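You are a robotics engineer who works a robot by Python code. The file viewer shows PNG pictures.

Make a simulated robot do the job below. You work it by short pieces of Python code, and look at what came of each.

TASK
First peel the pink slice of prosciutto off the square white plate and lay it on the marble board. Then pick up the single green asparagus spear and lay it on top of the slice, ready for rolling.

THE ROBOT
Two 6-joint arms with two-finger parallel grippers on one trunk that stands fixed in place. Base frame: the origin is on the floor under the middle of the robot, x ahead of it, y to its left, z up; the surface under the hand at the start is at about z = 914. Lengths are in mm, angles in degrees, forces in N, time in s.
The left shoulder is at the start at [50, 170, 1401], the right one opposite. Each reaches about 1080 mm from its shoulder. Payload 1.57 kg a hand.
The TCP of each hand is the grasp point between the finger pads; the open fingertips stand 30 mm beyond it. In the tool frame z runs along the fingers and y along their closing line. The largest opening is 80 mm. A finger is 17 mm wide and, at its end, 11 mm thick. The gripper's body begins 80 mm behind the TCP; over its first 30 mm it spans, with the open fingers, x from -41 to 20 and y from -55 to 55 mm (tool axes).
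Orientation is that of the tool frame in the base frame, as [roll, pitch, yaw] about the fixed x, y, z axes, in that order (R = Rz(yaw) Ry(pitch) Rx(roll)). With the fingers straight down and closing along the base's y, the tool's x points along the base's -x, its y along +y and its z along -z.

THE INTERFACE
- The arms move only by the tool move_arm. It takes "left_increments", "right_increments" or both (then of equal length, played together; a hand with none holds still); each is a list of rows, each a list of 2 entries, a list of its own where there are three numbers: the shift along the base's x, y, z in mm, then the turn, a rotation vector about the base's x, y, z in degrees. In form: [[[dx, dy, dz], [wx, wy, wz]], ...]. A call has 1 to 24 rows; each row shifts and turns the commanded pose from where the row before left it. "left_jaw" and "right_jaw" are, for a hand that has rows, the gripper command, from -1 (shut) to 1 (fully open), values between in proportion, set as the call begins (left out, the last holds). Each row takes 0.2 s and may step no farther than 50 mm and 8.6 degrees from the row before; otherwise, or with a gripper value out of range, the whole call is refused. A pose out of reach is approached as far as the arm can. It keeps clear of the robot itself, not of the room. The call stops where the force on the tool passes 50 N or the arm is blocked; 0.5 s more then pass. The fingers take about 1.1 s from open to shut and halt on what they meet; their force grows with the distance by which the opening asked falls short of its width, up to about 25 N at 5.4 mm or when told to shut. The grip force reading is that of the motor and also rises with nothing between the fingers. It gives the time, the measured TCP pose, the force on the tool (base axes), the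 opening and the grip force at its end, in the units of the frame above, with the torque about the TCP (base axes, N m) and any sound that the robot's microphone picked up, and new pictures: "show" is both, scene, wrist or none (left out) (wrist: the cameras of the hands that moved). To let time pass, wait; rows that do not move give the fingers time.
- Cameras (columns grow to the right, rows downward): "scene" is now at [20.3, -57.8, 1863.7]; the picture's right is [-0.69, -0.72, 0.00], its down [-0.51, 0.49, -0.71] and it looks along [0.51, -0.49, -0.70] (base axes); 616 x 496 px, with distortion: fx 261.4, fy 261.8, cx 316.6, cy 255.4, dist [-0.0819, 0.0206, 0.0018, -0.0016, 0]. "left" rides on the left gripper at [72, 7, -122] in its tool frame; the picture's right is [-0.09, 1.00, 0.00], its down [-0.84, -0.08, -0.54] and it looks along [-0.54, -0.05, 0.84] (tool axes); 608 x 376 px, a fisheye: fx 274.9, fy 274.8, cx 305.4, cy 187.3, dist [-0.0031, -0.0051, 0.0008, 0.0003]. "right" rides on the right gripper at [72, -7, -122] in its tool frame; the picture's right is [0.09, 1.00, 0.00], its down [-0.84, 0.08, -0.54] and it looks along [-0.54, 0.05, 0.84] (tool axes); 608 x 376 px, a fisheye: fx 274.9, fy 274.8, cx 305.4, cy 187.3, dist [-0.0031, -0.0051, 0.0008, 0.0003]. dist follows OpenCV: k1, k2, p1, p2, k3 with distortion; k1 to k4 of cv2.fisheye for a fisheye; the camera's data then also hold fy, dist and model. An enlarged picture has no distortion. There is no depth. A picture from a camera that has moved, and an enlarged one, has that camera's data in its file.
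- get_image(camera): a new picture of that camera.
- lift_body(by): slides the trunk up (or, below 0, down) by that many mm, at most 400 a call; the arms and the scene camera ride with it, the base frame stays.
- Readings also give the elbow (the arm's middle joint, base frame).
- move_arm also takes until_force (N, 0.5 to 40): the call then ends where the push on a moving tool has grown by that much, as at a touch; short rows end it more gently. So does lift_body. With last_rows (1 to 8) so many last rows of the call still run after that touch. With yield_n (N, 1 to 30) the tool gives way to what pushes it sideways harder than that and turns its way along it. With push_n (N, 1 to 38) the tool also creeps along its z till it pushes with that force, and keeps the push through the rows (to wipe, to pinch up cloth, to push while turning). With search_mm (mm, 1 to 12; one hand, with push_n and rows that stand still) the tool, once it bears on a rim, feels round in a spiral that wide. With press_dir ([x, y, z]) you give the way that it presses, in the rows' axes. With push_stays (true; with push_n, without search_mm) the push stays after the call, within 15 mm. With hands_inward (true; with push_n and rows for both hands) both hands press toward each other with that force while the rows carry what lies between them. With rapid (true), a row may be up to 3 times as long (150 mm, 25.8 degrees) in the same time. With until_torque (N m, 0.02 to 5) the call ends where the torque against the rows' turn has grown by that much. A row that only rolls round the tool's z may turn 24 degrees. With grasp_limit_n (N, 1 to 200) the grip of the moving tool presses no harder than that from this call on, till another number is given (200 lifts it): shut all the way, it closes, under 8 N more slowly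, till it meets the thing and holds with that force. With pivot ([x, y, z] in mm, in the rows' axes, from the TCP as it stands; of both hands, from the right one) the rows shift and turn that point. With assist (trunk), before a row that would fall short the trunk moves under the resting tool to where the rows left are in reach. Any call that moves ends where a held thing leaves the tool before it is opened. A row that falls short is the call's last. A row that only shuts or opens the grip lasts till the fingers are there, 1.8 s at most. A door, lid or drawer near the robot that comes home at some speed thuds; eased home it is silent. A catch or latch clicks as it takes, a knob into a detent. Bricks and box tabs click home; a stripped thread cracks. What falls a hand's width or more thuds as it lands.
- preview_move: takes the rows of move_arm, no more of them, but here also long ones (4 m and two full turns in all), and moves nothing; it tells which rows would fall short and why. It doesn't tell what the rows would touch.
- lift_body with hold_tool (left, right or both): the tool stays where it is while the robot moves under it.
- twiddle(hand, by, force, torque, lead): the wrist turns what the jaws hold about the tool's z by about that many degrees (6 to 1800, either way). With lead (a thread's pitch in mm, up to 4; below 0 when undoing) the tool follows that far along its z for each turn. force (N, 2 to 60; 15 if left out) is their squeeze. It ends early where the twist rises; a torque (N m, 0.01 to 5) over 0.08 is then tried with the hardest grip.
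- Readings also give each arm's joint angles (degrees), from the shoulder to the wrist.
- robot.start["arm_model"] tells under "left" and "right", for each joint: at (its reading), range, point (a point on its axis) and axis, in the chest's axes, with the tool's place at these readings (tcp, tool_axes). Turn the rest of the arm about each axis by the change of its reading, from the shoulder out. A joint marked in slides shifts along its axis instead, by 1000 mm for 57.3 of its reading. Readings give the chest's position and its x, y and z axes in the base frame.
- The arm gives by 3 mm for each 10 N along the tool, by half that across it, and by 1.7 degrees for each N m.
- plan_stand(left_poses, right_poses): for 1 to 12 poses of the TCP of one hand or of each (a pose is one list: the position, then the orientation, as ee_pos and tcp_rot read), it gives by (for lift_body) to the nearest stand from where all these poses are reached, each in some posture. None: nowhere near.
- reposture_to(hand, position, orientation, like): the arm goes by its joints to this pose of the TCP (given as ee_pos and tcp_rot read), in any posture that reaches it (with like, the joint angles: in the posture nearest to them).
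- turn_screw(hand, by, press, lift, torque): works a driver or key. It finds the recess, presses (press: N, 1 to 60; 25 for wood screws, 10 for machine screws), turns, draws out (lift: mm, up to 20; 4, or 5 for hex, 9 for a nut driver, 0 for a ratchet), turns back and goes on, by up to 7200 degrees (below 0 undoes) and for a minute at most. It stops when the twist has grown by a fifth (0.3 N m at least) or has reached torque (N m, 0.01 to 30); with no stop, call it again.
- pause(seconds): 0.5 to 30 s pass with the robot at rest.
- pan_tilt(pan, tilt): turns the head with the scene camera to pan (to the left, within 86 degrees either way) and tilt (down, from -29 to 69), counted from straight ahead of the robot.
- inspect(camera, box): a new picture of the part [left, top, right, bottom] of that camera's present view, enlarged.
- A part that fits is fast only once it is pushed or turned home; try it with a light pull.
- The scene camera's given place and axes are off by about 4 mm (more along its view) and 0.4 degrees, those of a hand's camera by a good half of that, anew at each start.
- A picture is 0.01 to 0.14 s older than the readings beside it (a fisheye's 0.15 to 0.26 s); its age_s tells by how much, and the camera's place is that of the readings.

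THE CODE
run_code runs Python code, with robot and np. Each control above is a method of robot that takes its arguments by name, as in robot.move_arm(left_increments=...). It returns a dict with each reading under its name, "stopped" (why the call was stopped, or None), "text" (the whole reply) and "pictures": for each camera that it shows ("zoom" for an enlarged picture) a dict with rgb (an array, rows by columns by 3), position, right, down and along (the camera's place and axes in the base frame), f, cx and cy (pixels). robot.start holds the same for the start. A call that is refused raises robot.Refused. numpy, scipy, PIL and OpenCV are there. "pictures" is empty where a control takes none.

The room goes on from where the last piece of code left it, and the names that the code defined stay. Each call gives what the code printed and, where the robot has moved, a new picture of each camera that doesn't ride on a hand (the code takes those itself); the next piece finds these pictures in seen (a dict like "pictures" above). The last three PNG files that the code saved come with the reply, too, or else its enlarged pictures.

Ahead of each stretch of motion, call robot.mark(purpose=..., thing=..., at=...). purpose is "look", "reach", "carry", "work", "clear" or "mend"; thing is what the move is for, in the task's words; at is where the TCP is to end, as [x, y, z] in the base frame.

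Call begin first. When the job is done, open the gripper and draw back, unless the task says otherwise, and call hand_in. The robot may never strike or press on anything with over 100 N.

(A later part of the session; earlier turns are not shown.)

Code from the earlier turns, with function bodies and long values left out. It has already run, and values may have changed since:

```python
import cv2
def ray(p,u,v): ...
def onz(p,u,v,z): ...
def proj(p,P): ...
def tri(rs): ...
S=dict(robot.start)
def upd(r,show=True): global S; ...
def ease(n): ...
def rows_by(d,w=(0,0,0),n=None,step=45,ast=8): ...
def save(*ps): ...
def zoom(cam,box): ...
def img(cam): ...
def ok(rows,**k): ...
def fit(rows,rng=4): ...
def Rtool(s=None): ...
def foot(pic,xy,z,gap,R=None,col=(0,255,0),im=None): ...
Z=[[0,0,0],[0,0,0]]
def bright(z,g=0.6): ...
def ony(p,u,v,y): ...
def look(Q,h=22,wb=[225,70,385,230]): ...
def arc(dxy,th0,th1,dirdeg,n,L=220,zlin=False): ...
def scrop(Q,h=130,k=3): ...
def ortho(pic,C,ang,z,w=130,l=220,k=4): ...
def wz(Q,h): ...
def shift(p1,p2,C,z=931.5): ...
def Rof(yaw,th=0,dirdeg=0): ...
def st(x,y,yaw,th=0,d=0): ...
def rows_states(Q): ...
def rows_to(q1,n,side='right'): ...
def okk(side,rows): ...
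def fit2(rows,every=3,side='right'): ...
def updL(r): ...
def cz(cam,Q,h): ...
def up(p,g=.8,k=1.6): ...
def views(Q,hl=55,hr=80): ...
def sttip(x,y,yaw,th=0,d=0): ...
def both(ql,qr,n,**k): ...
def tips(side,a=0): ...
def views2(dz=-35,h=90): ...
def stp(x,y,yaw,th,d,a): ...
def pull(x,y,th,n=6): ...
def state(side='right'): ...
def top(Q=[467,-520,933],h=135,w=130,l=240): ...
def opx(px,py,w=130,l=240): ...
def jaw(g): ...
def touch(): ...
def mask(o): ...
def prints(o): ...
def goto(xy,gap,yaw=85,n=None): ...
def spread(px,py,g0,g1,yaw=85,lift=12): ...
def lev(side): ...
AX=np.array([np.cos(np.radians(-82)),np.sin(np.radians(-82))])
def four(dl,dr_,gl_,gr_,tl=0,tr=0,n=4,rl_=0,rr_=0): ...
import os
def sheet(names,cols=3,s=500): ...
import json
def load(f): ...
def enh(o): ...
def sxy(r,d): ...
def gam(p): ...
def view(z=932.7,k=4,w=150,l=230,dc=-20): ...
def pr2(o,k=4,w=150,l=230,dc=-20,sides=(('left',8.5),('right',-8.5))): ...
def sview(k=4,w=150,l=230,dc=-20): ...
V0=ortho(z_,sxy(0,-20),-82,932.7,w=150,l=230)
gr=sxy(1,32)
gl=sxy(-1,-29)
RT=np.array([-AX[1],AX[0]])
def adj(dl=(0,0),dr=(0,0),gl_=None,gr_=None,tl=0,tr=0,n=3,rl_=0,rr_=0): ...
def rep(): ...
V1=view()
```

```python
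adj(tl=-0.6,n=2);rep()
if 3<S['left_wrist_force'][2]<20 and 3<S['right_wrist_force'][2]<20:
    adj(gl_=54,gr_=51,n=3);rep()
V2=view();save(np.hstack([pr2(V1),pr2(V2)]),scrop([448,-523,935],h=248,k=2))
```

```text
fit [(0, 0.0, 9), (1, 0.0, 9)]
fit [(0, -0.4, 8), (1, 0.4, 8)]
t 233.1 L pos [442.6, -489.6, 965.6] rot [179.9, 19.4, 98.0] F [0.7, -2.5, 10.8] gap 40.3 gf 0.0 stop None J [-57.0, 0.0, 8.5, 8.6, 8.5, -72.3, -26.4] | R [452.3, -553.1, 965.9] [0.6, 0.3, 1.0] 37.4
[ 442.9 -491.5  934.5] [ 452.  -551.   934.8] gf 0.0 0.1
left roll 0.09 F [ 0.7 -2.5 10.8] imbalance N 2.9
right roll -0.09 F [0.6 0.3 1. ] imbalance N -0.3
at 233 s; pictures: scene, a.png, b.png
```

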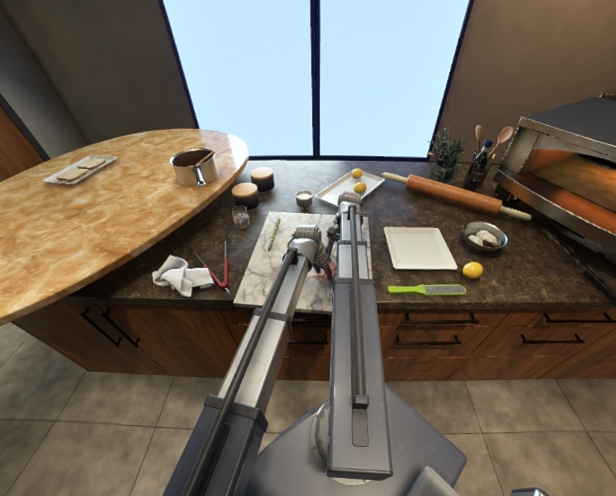

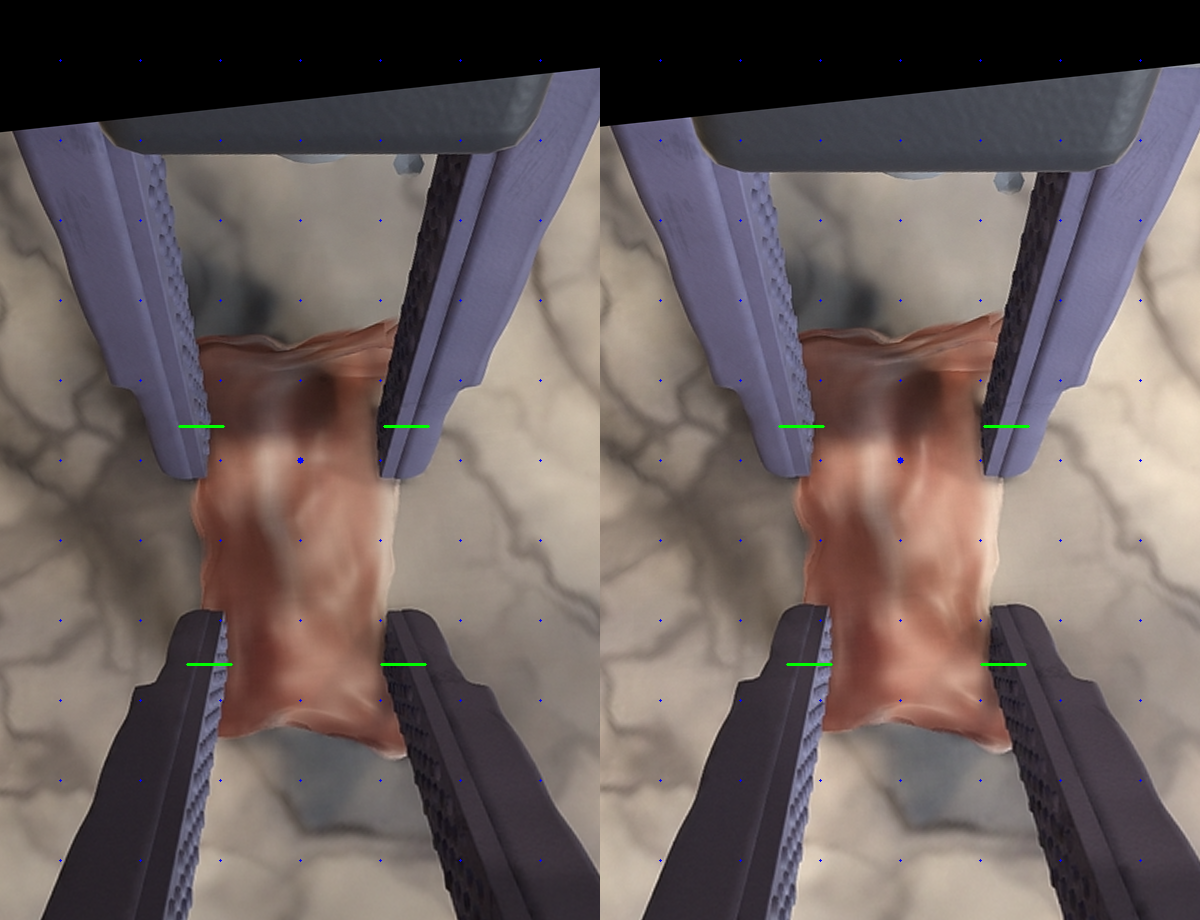

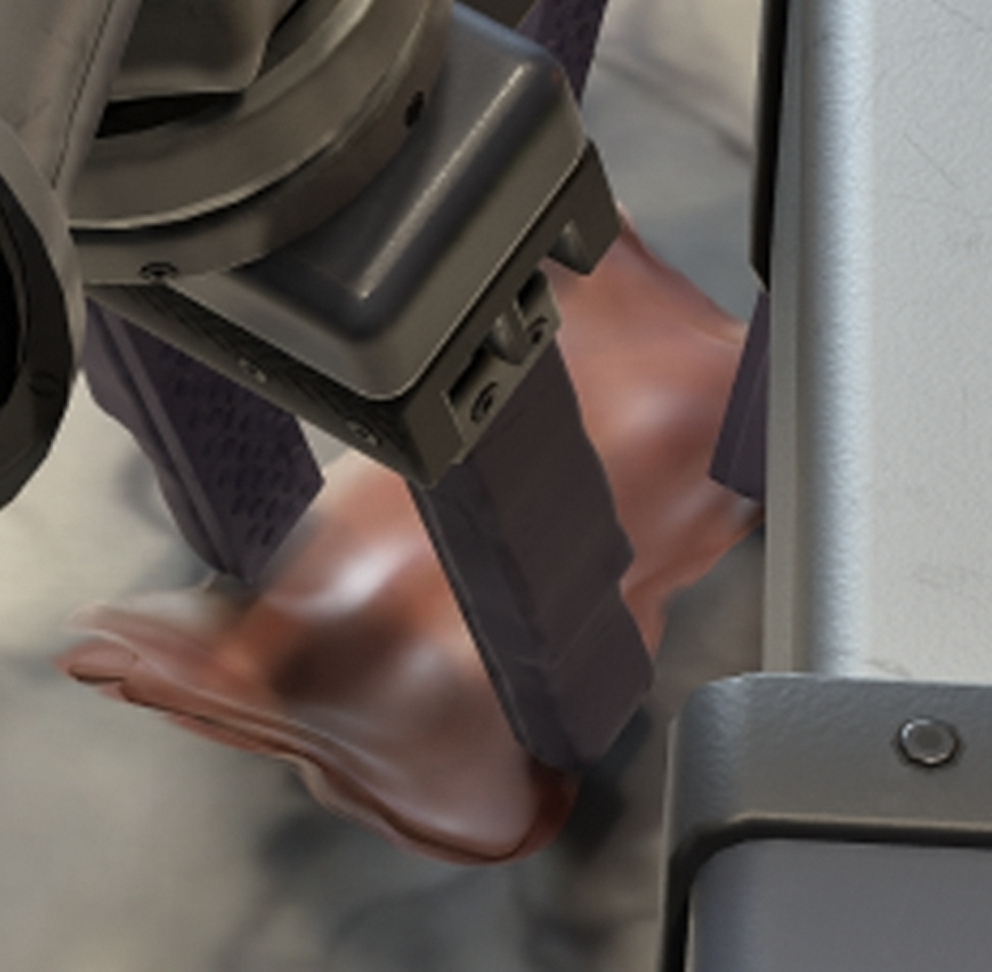

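```python
updL(robot.lift_body(by=-1.0));rep()
def opn(a,b):
    updL(robot.move_arm(left_increments=[Z],right_increments=[Z],left_jaw=jaw(a),right_jaw=jaw(b)));rep()
if 3<S['left_wrist_force'][2]<24 and 3<S['right_wrist_force'][2]<24: opn(54,51)
V2=view();save(np.hstack([pr2(V1),pr2(V2)]),scrop([448,-523,935],h=248,k=2))
```

```text
t 233.5 L pos [442.5, -489.5, 965.6] rot [180.0, 19.6, 98.0] F [0.7, -2.2, 12.0] gap 40.3 gf 0.1 stop None J [-57.0, 0.0, 8.5, 8.6, 8.6, -72.3, -26.4] | R [452.8, -556.2, 967.2] [-1.0, 0.0, 3.7] 37.4
[ 442.8 -491.5  934.5] [ 452.4 -554.1  936.1] gf 0.1 0.1
left roll 0.0 F [ 0.7 -2.2 12. ] imbalance N 1.4
right roll -0.19 F [-1.   0.   3.7] imbalance N -3.4
t 235.5 L pos [440.1, -489.4, 967.1] rot [180.0, 19.9, 98.0] F [0.2, -0.2, 4.0] gap 53.6 gf 0.0 stop None J [-56.9, 0.0, 8.5, 8.6, 8.7, -72.0, -26.4] | R [453.0, -556.3, 967.2] [-1.2, 0.5, 3.2] 50.3
[ 440.4 -491.6  936. ] [ 452.6 -554.1  936.1] gf 0.0 0.0
left roll 0.0 F [ 0.2 -0.2  4. ] imbalance N 1.2
right roll -0.09 F [-1.2  0.5  3.2] imbalance N -0.6
at 236 s; pictures: scene, a.png, b.png
```

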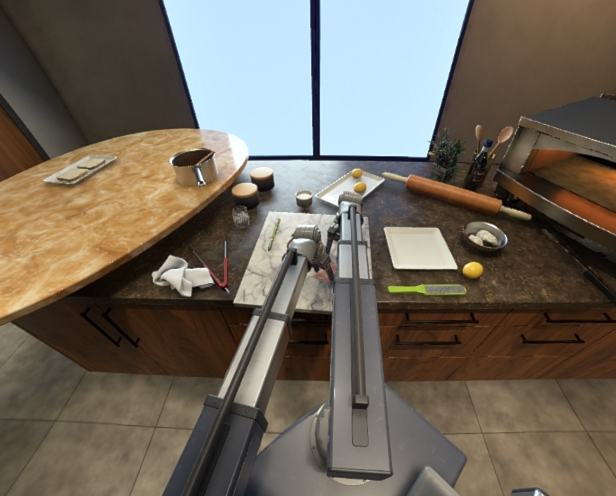

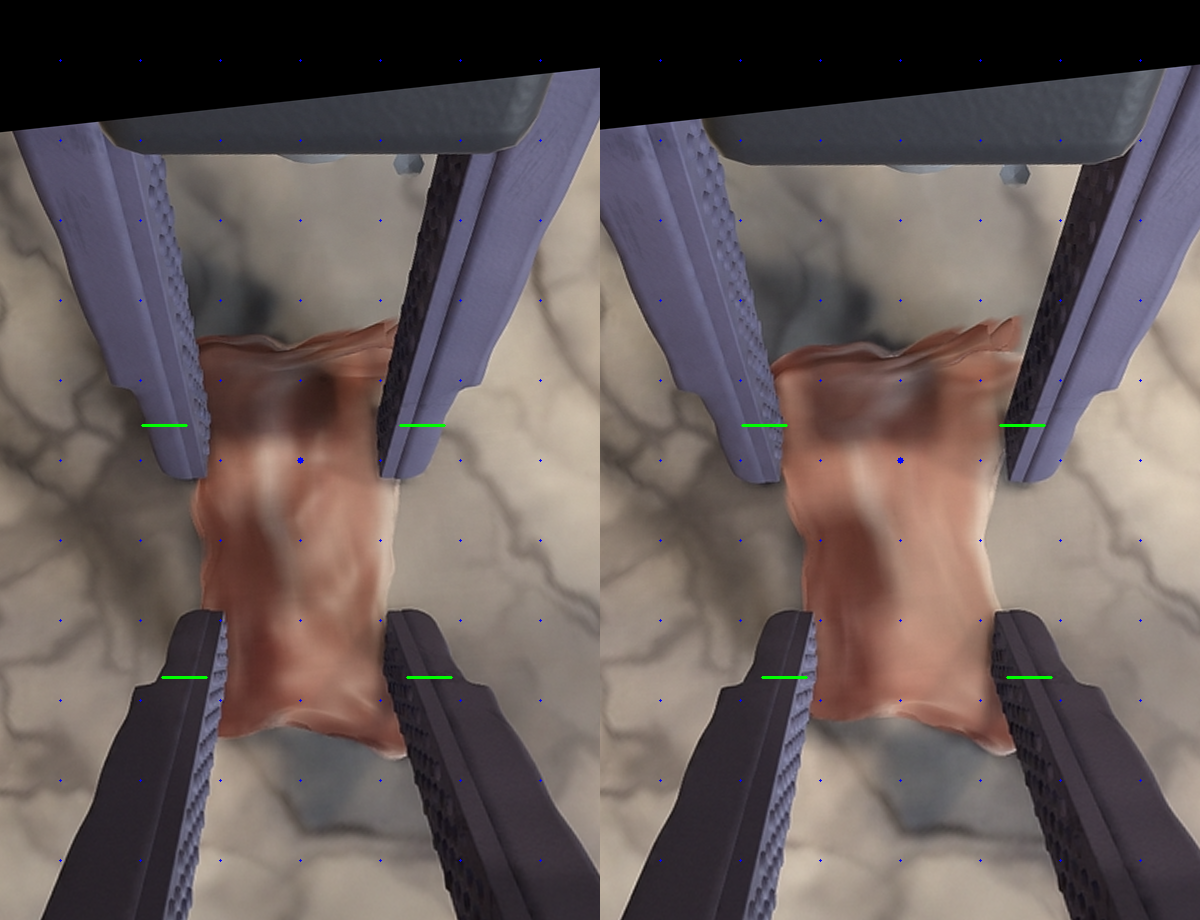

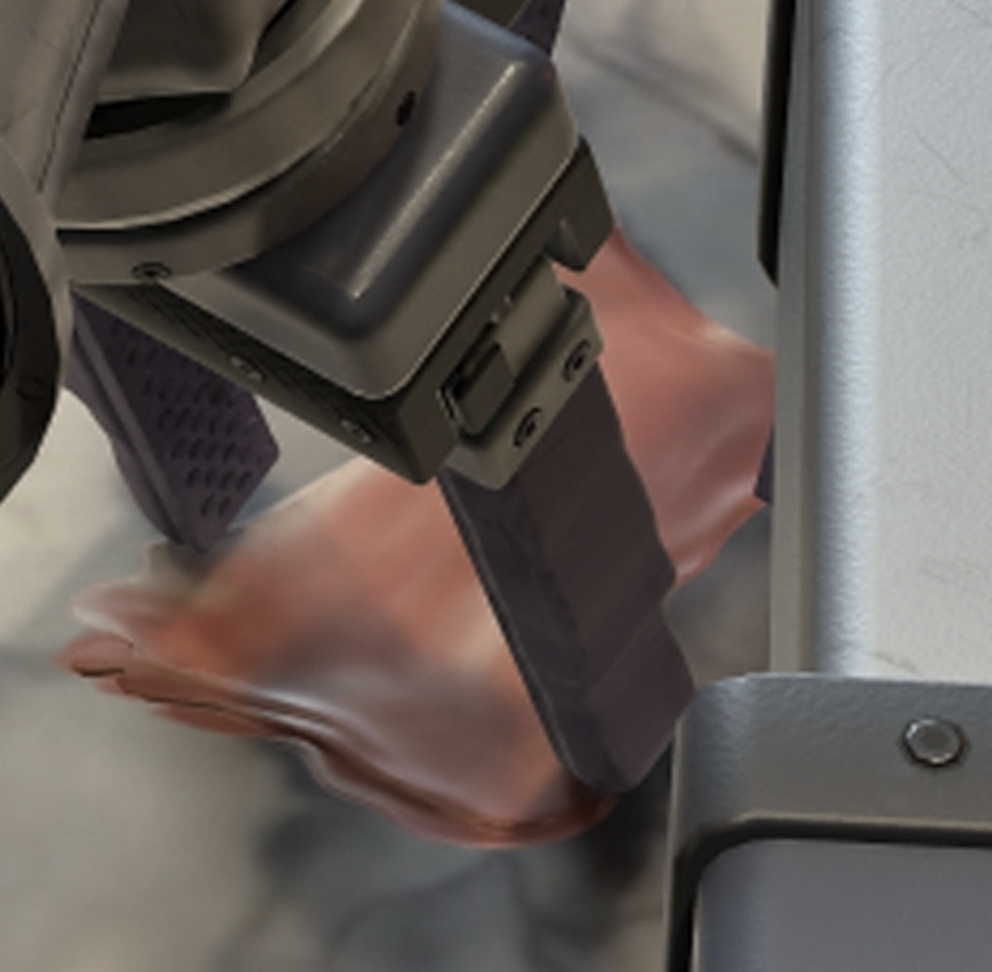

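```python
V2=view();b=cz('right',[*sxy(0,0),933],85);save(np.hstack([V0,pr2(V2)]),cv2.resize(b['rgb'],None,fx=1.5,fy=1.5,interpolation=cv2.INTER_CUBIC),cz('left',[*sxy(0,-15),933],70))
r=robot.get_image(camera='right');print({k:r[k] for k in r if 'force' in k or 'gap' in k or 'time' in k})
```

```text
{}
at 236 s; pictures: a.png, b.png, c.png
```

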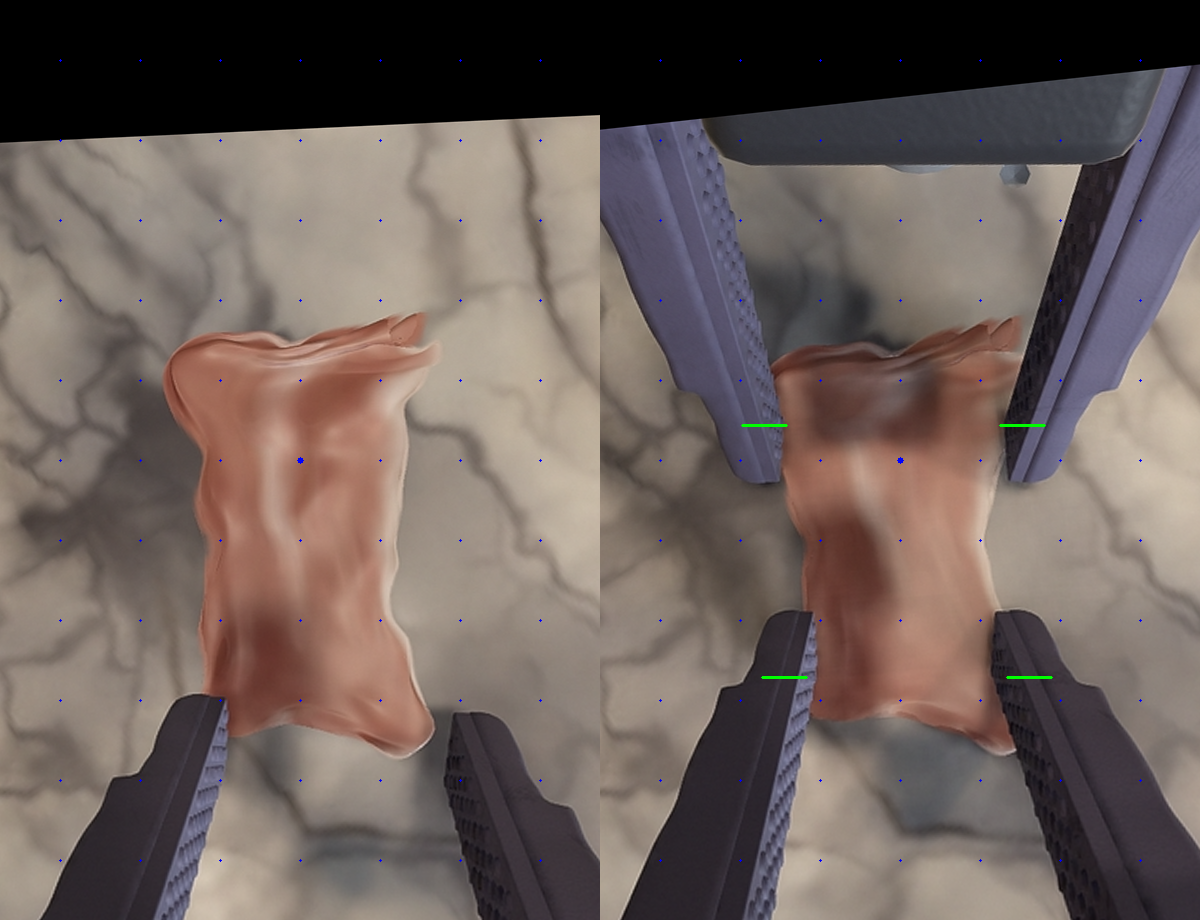

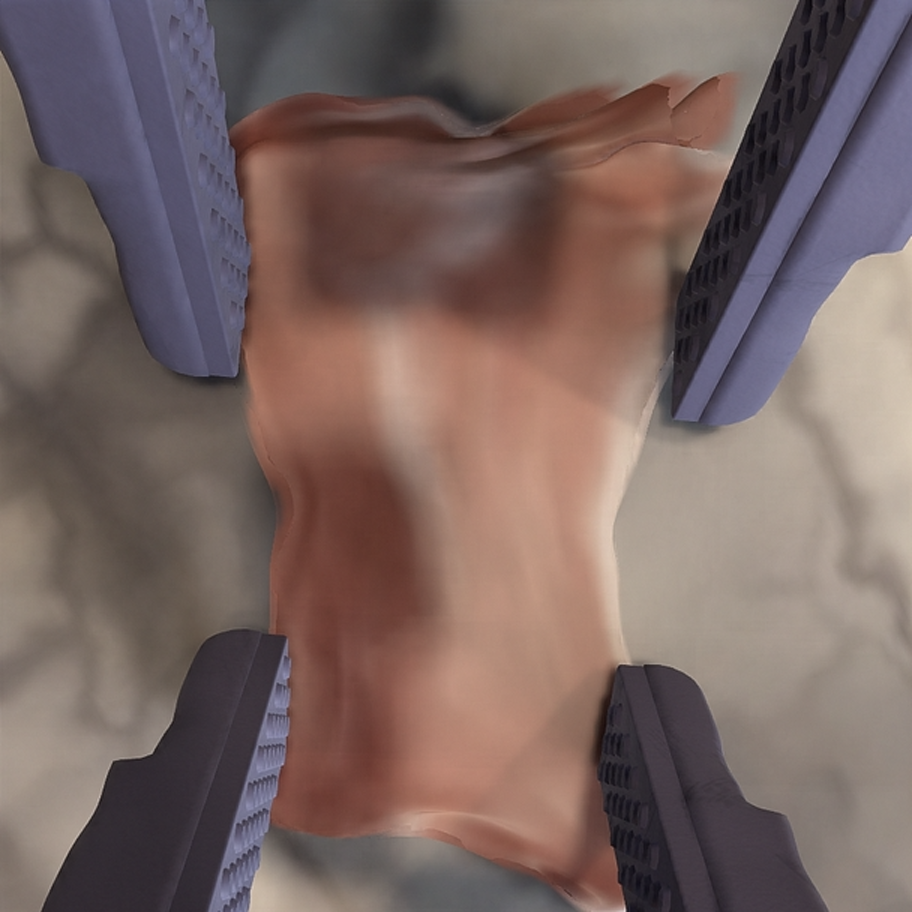

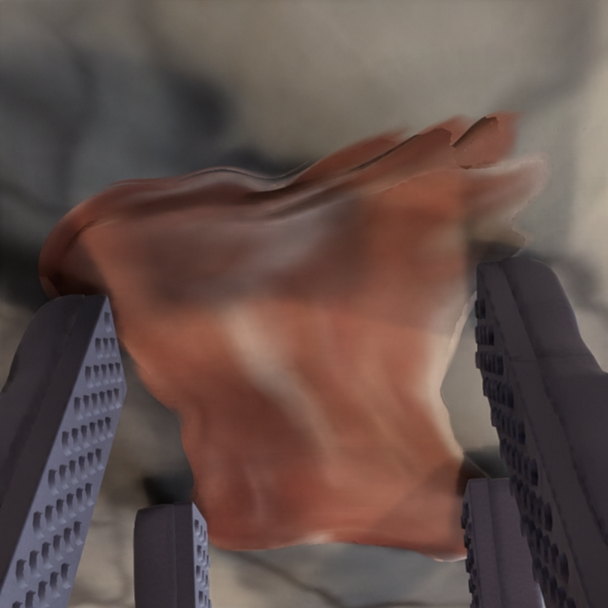

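```python
def opn(a,b,n=4):
    updL(robot.move_arm(left_increments=[Z]*n,right_increments=[Z]*n,left_jaw=jaw(a),right_jaw=jaw(b)));rep()
opn(67,64)
V3=view();save(np.hstack([V2,pr2(V3)]),scrop([448,-523,935],h=248,k=2),cz('left',[*sxy(0,-15),933],80))
```

```text
t 242.5 L pos [440.5, -489.7, 966.9] rot [-179.9, 19.3, 98.1] F [-0.6, 0.4, 15.6] gap 67.2 gf 0.0 stop None J [-56.9, 0.0, 8.6, 8.6, 8.5, -72.6, -26.3] | R [453.3, -556.2, 967.5] [-0.7, -0.3, 0.2] 64.4
[ 440.7 -491.6  935.8] [ 452.8 -554.1  936.4] gf 0.0 0.0
left roll -0.09 F [-0.6  0.4 15.6] imbalance N 3.2
right roll -0.38 F [-0.7 -0.3  0.2] imbalance N -1.4
at 242 s; pictures: scene, a.png, b.png, c.png
```

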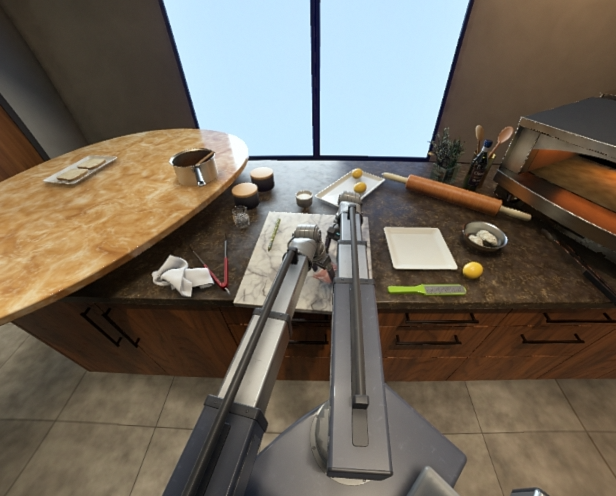

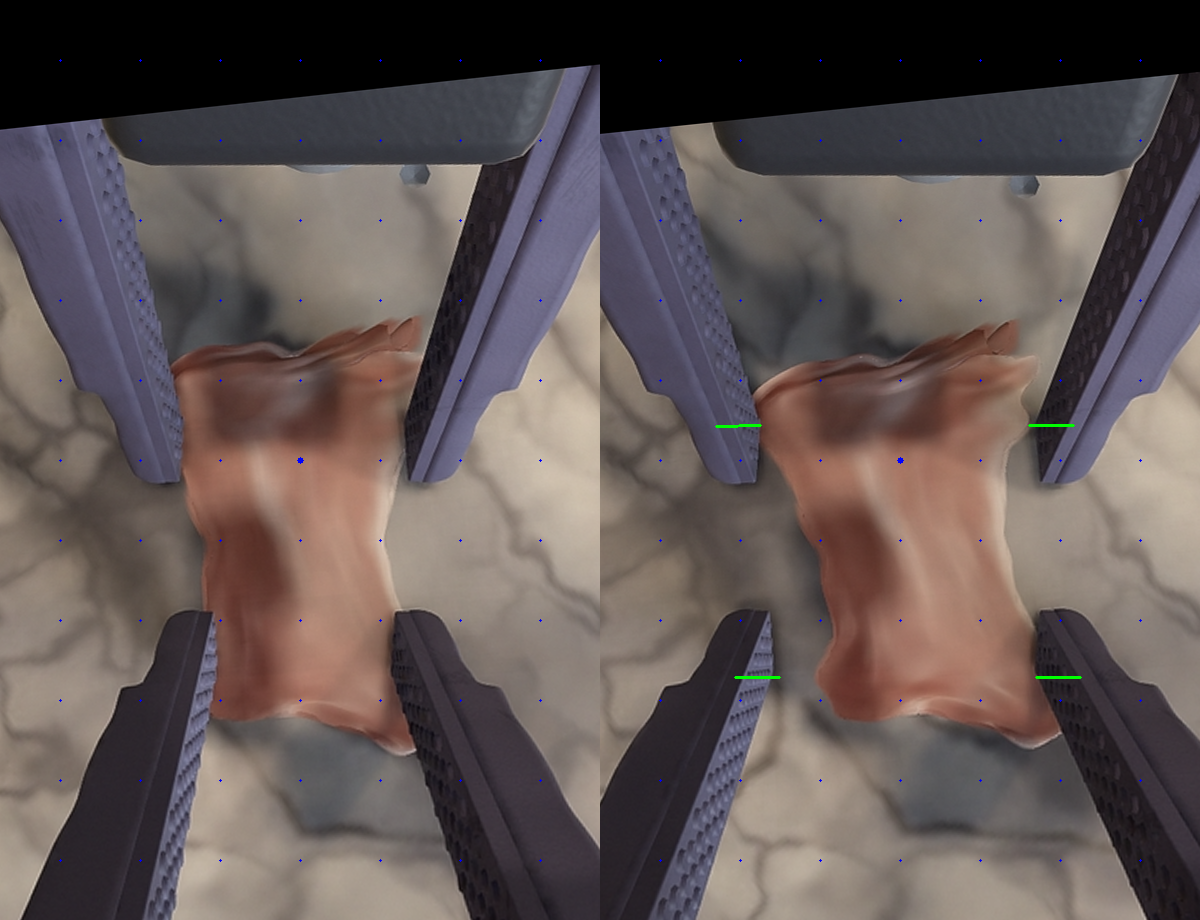

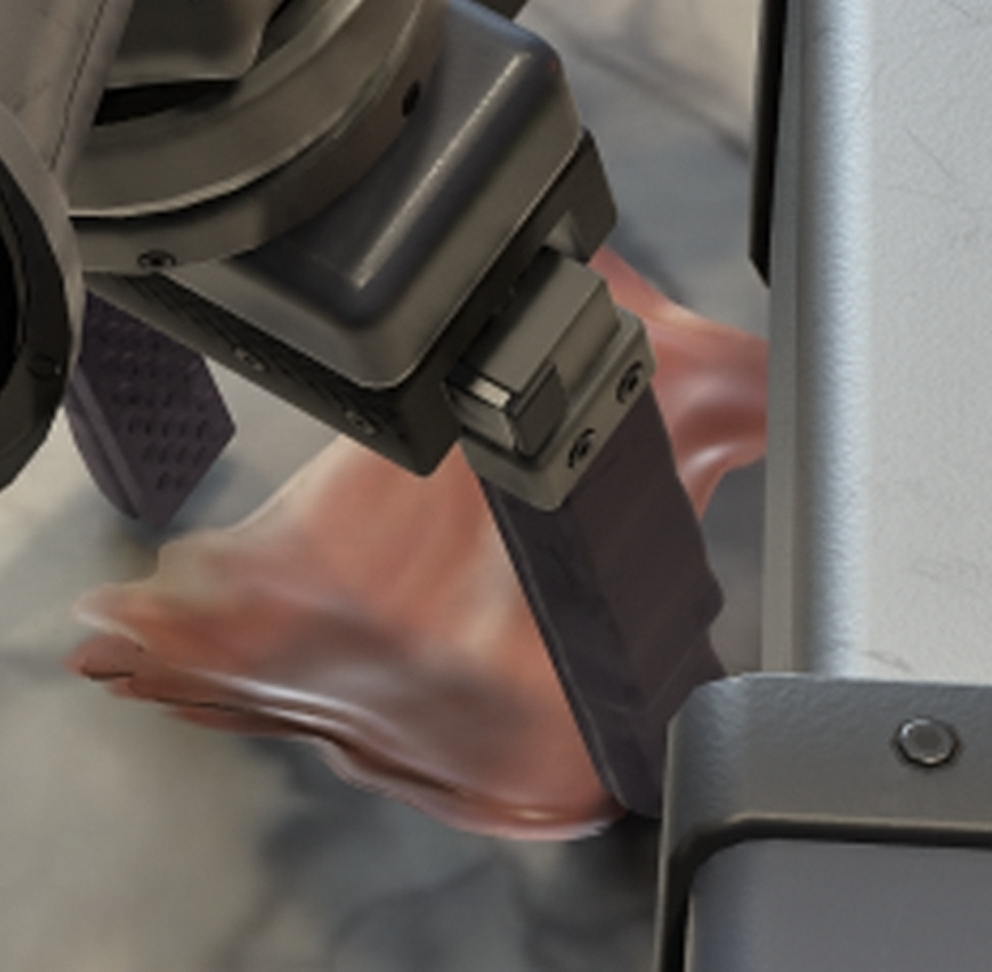

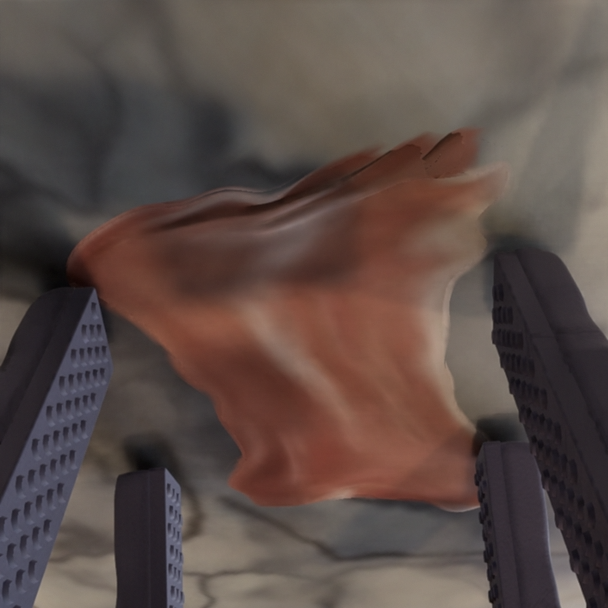

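```python
fs=sorted([f for f in os.listdir('pics') if 'zoom' in f and f.endswith('.json')],key=lambda f:int(f.split('_')[0]))
pick=[f for f in fs if 1850<int(f.split('_')[0])<3400 and json.load(open('pics/'+f))['f']>600]
print(len(pick))
ims=[]
for f in pick:
    im=cv2.resize(load(f)['rgb'],(400,400),interpolation=cv2.INTER_AREA);cv2.putText(im,f[:4],(5,25),0,0.8,(0,255,0),2);ims.append(im)
ims=ims[-36:]
while len(ims)%12: ims.append(np.zeros_like(ims[0]))
save(*[np.vstack([np.hstack(ims[i+j:i+j+4]) for j in (0,4,8)]) for i in range(0,len(ims),12)])
```

```text
31
at 242 s; pictures: a.png, b.png, c.png
```

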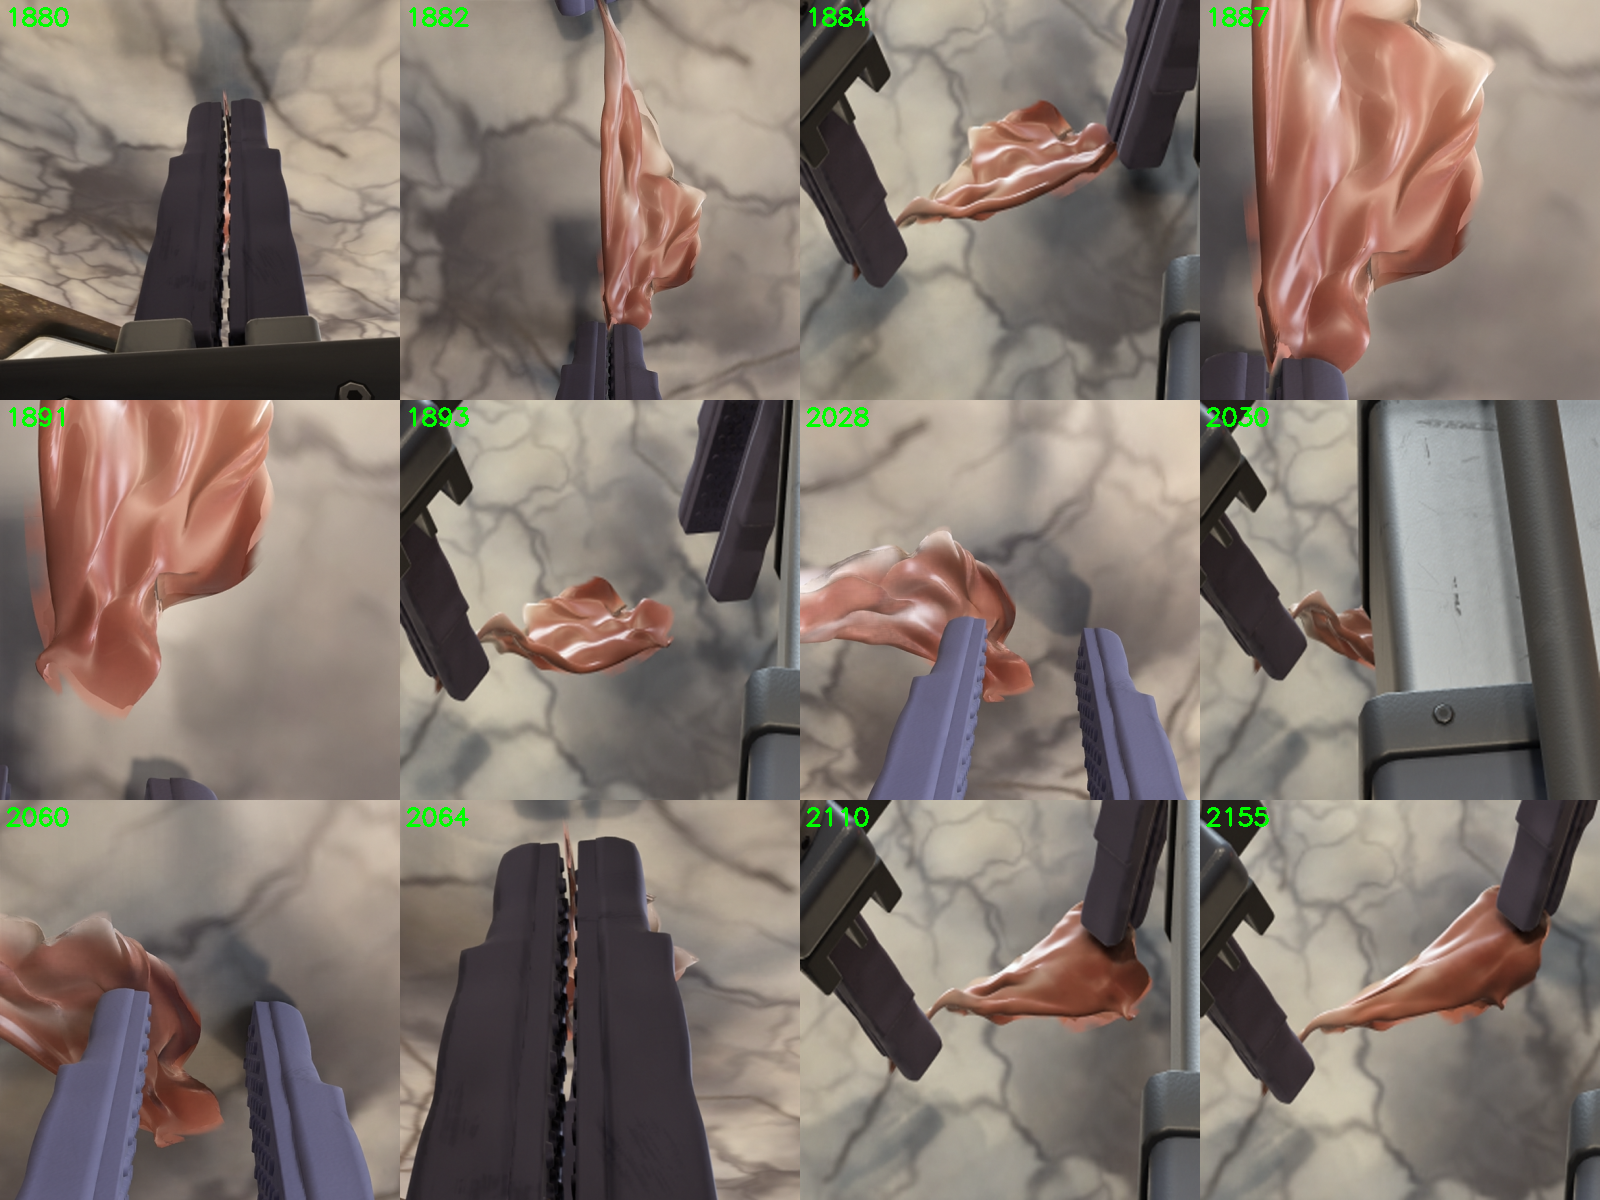

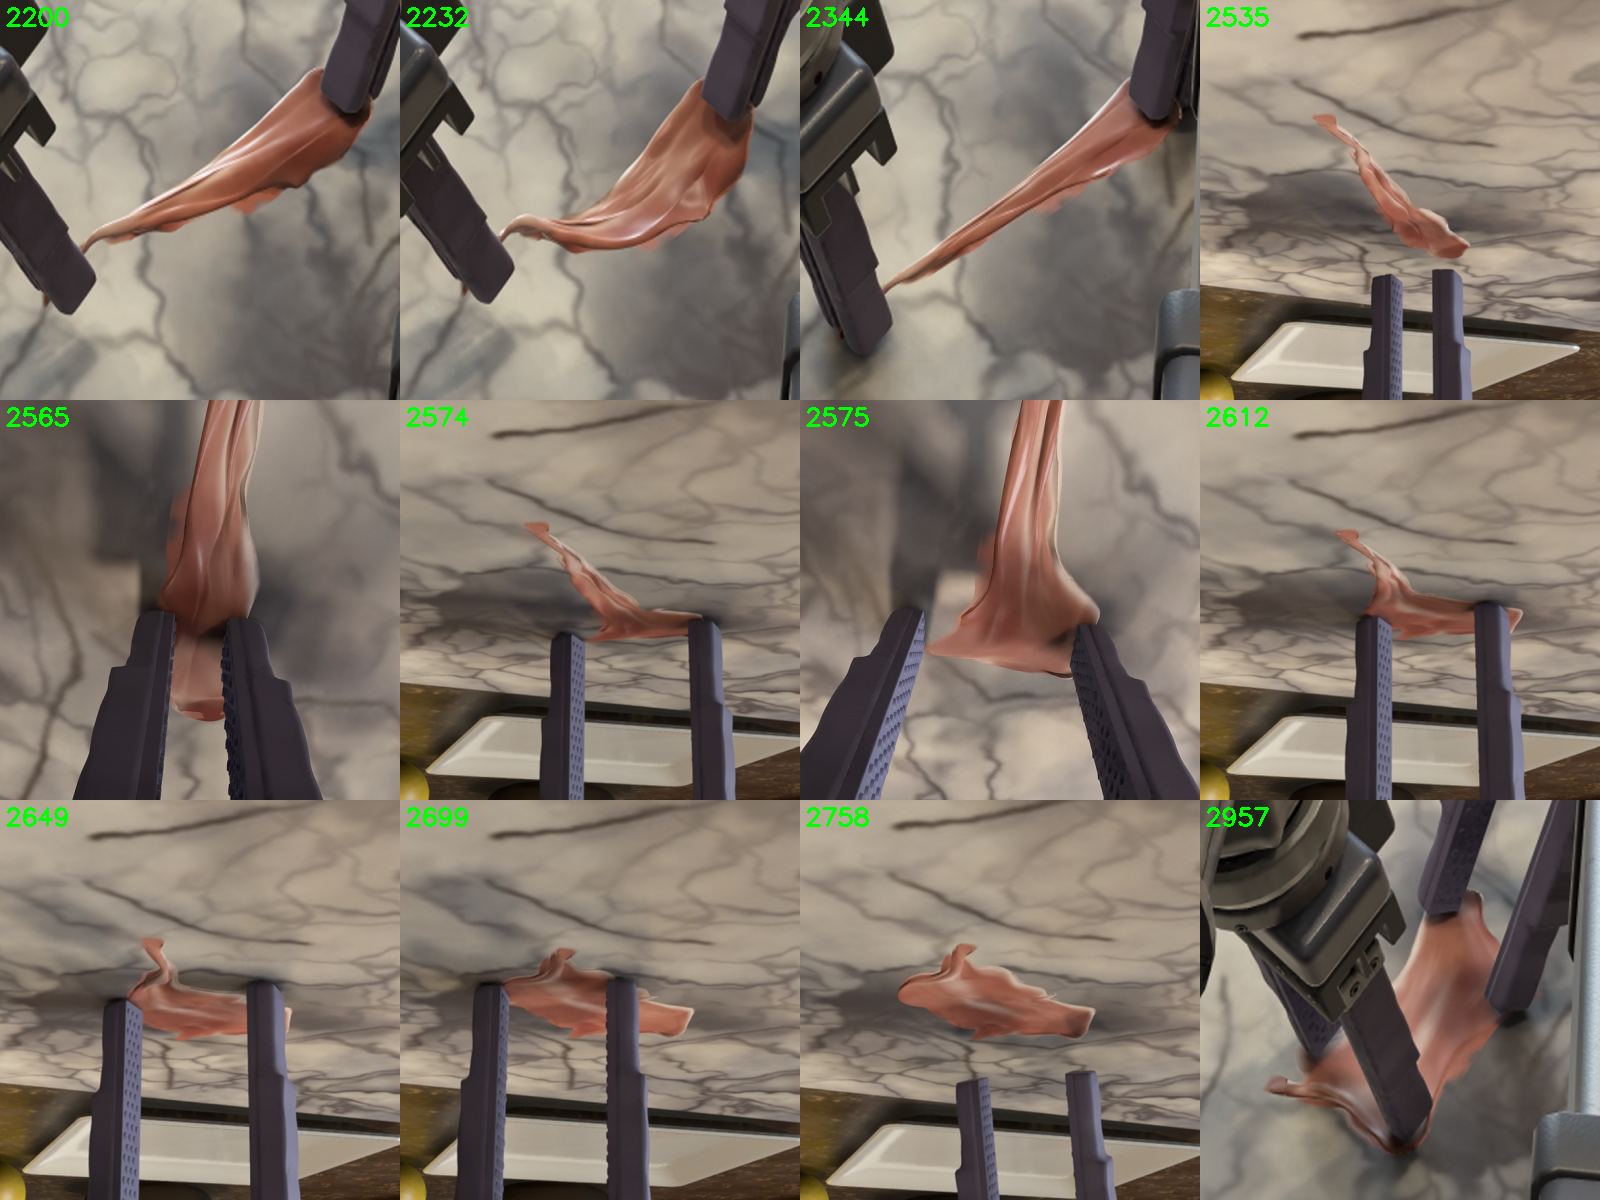

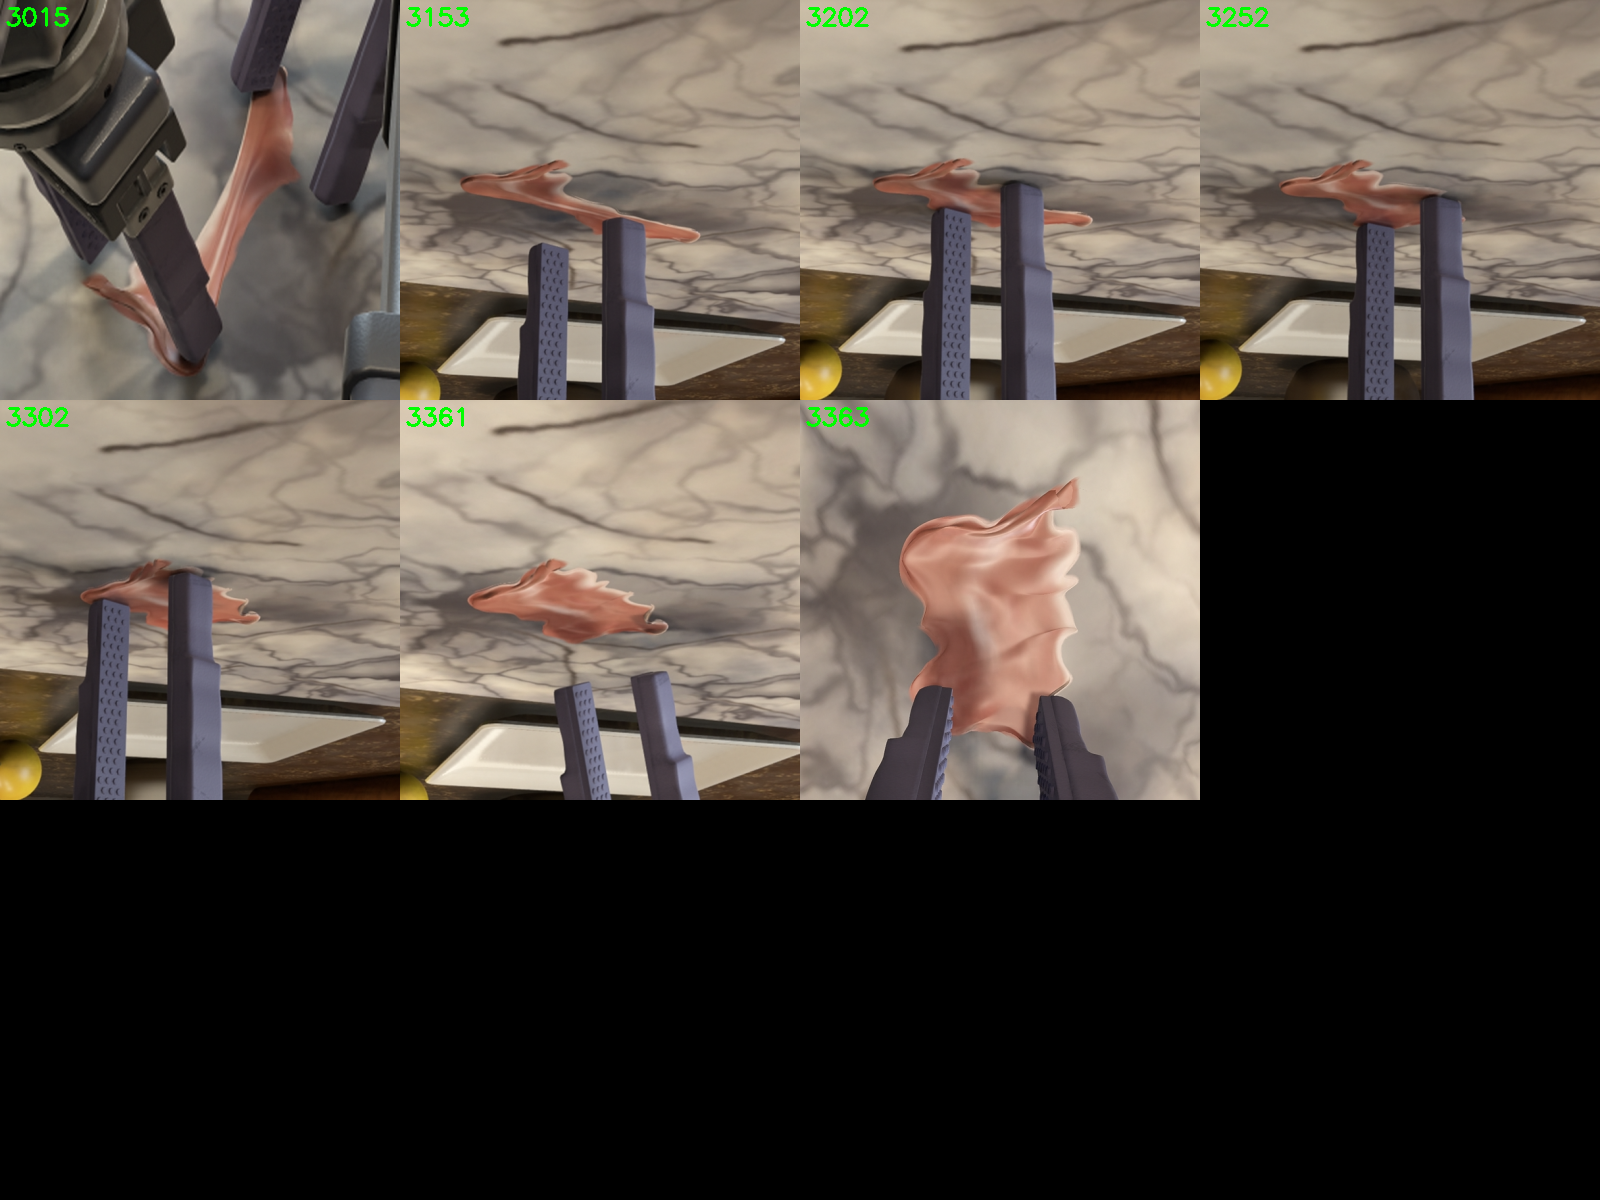

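```python
gl=sxy(-1,-38.5);gr=sxy(8.5,39.5)
robot.mark(purpose='mend',thing='pink slice of prosciutto',at=[gr[0],gr[1],966])
updL(robot.lift_body(by=8))
both(stp(gl[0],gl[1],103.5,19.9,-76.5,8.5),stp(gr[0],gr[1],92,20.0,92,-8.5),5,left_jaw=jaw(40),right_jaw=jaw(32))
rep();print(gl,gr,state('left'),state('right'))
V4=view();save(np.hstack([pr2(V3),pr2(V4)]),scrop([448,-523,935],h=248,k=2),cz('left',[*sxy(0,-15),933],80))
```

```text
t 243.3 L pos [442.4, -490.6, 972.9] rot [179.9, 19.0, 98.0] F [-0.4, 0.3, 0.1] gap 67.3 gf 0.1 stop None J [-57.0, 0.0, 8.6, 8.6, 8.3, -72.6, -26.3] | R [453.6, -554.7, 974.6] [0.3, -0.2, -0.9] 64.5
fit [(0, -0.4, 8), (3, 0.8, 7), (4, 0.4, 8)]
fit [(0, -0.4, 8), (3, 0.4, 8), (4, 0.4, 8)]
every row is in reach
t 244.8 L pos [438.7, -478.4, 975.1] rot [-180.0, 20.2, 103.3] F [0.0, -0.8, -0.1] gap 44.7 gf 0.0 stop None J [-57.0, 0.0, 8.1, 8.1, 7.1, -70.9, -20.8] | R [460.2, -561.9, 974.5] [-0.6, -0.1, 0.5] 42.5
[ 439.2 -480.7  944. ] [ 460.1 -559.7  943.4] gf 0.0 0.0
left roll -0.0 F [ 0.  -0.8 -0.1] imbalance N 0.3
right roll -0.0 F [-0.6 -0.1  0.5] imbalance N -1.1
[ 439.7 -482. ] [ 459.9 -557.9] [ 438.7 -478.4  103.3    4.6  -19.7] [ 460.2 -561.9   91.9   -0.7   19.9]
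at 245 s; pictures: scene, a.png, b.png, c.png
```

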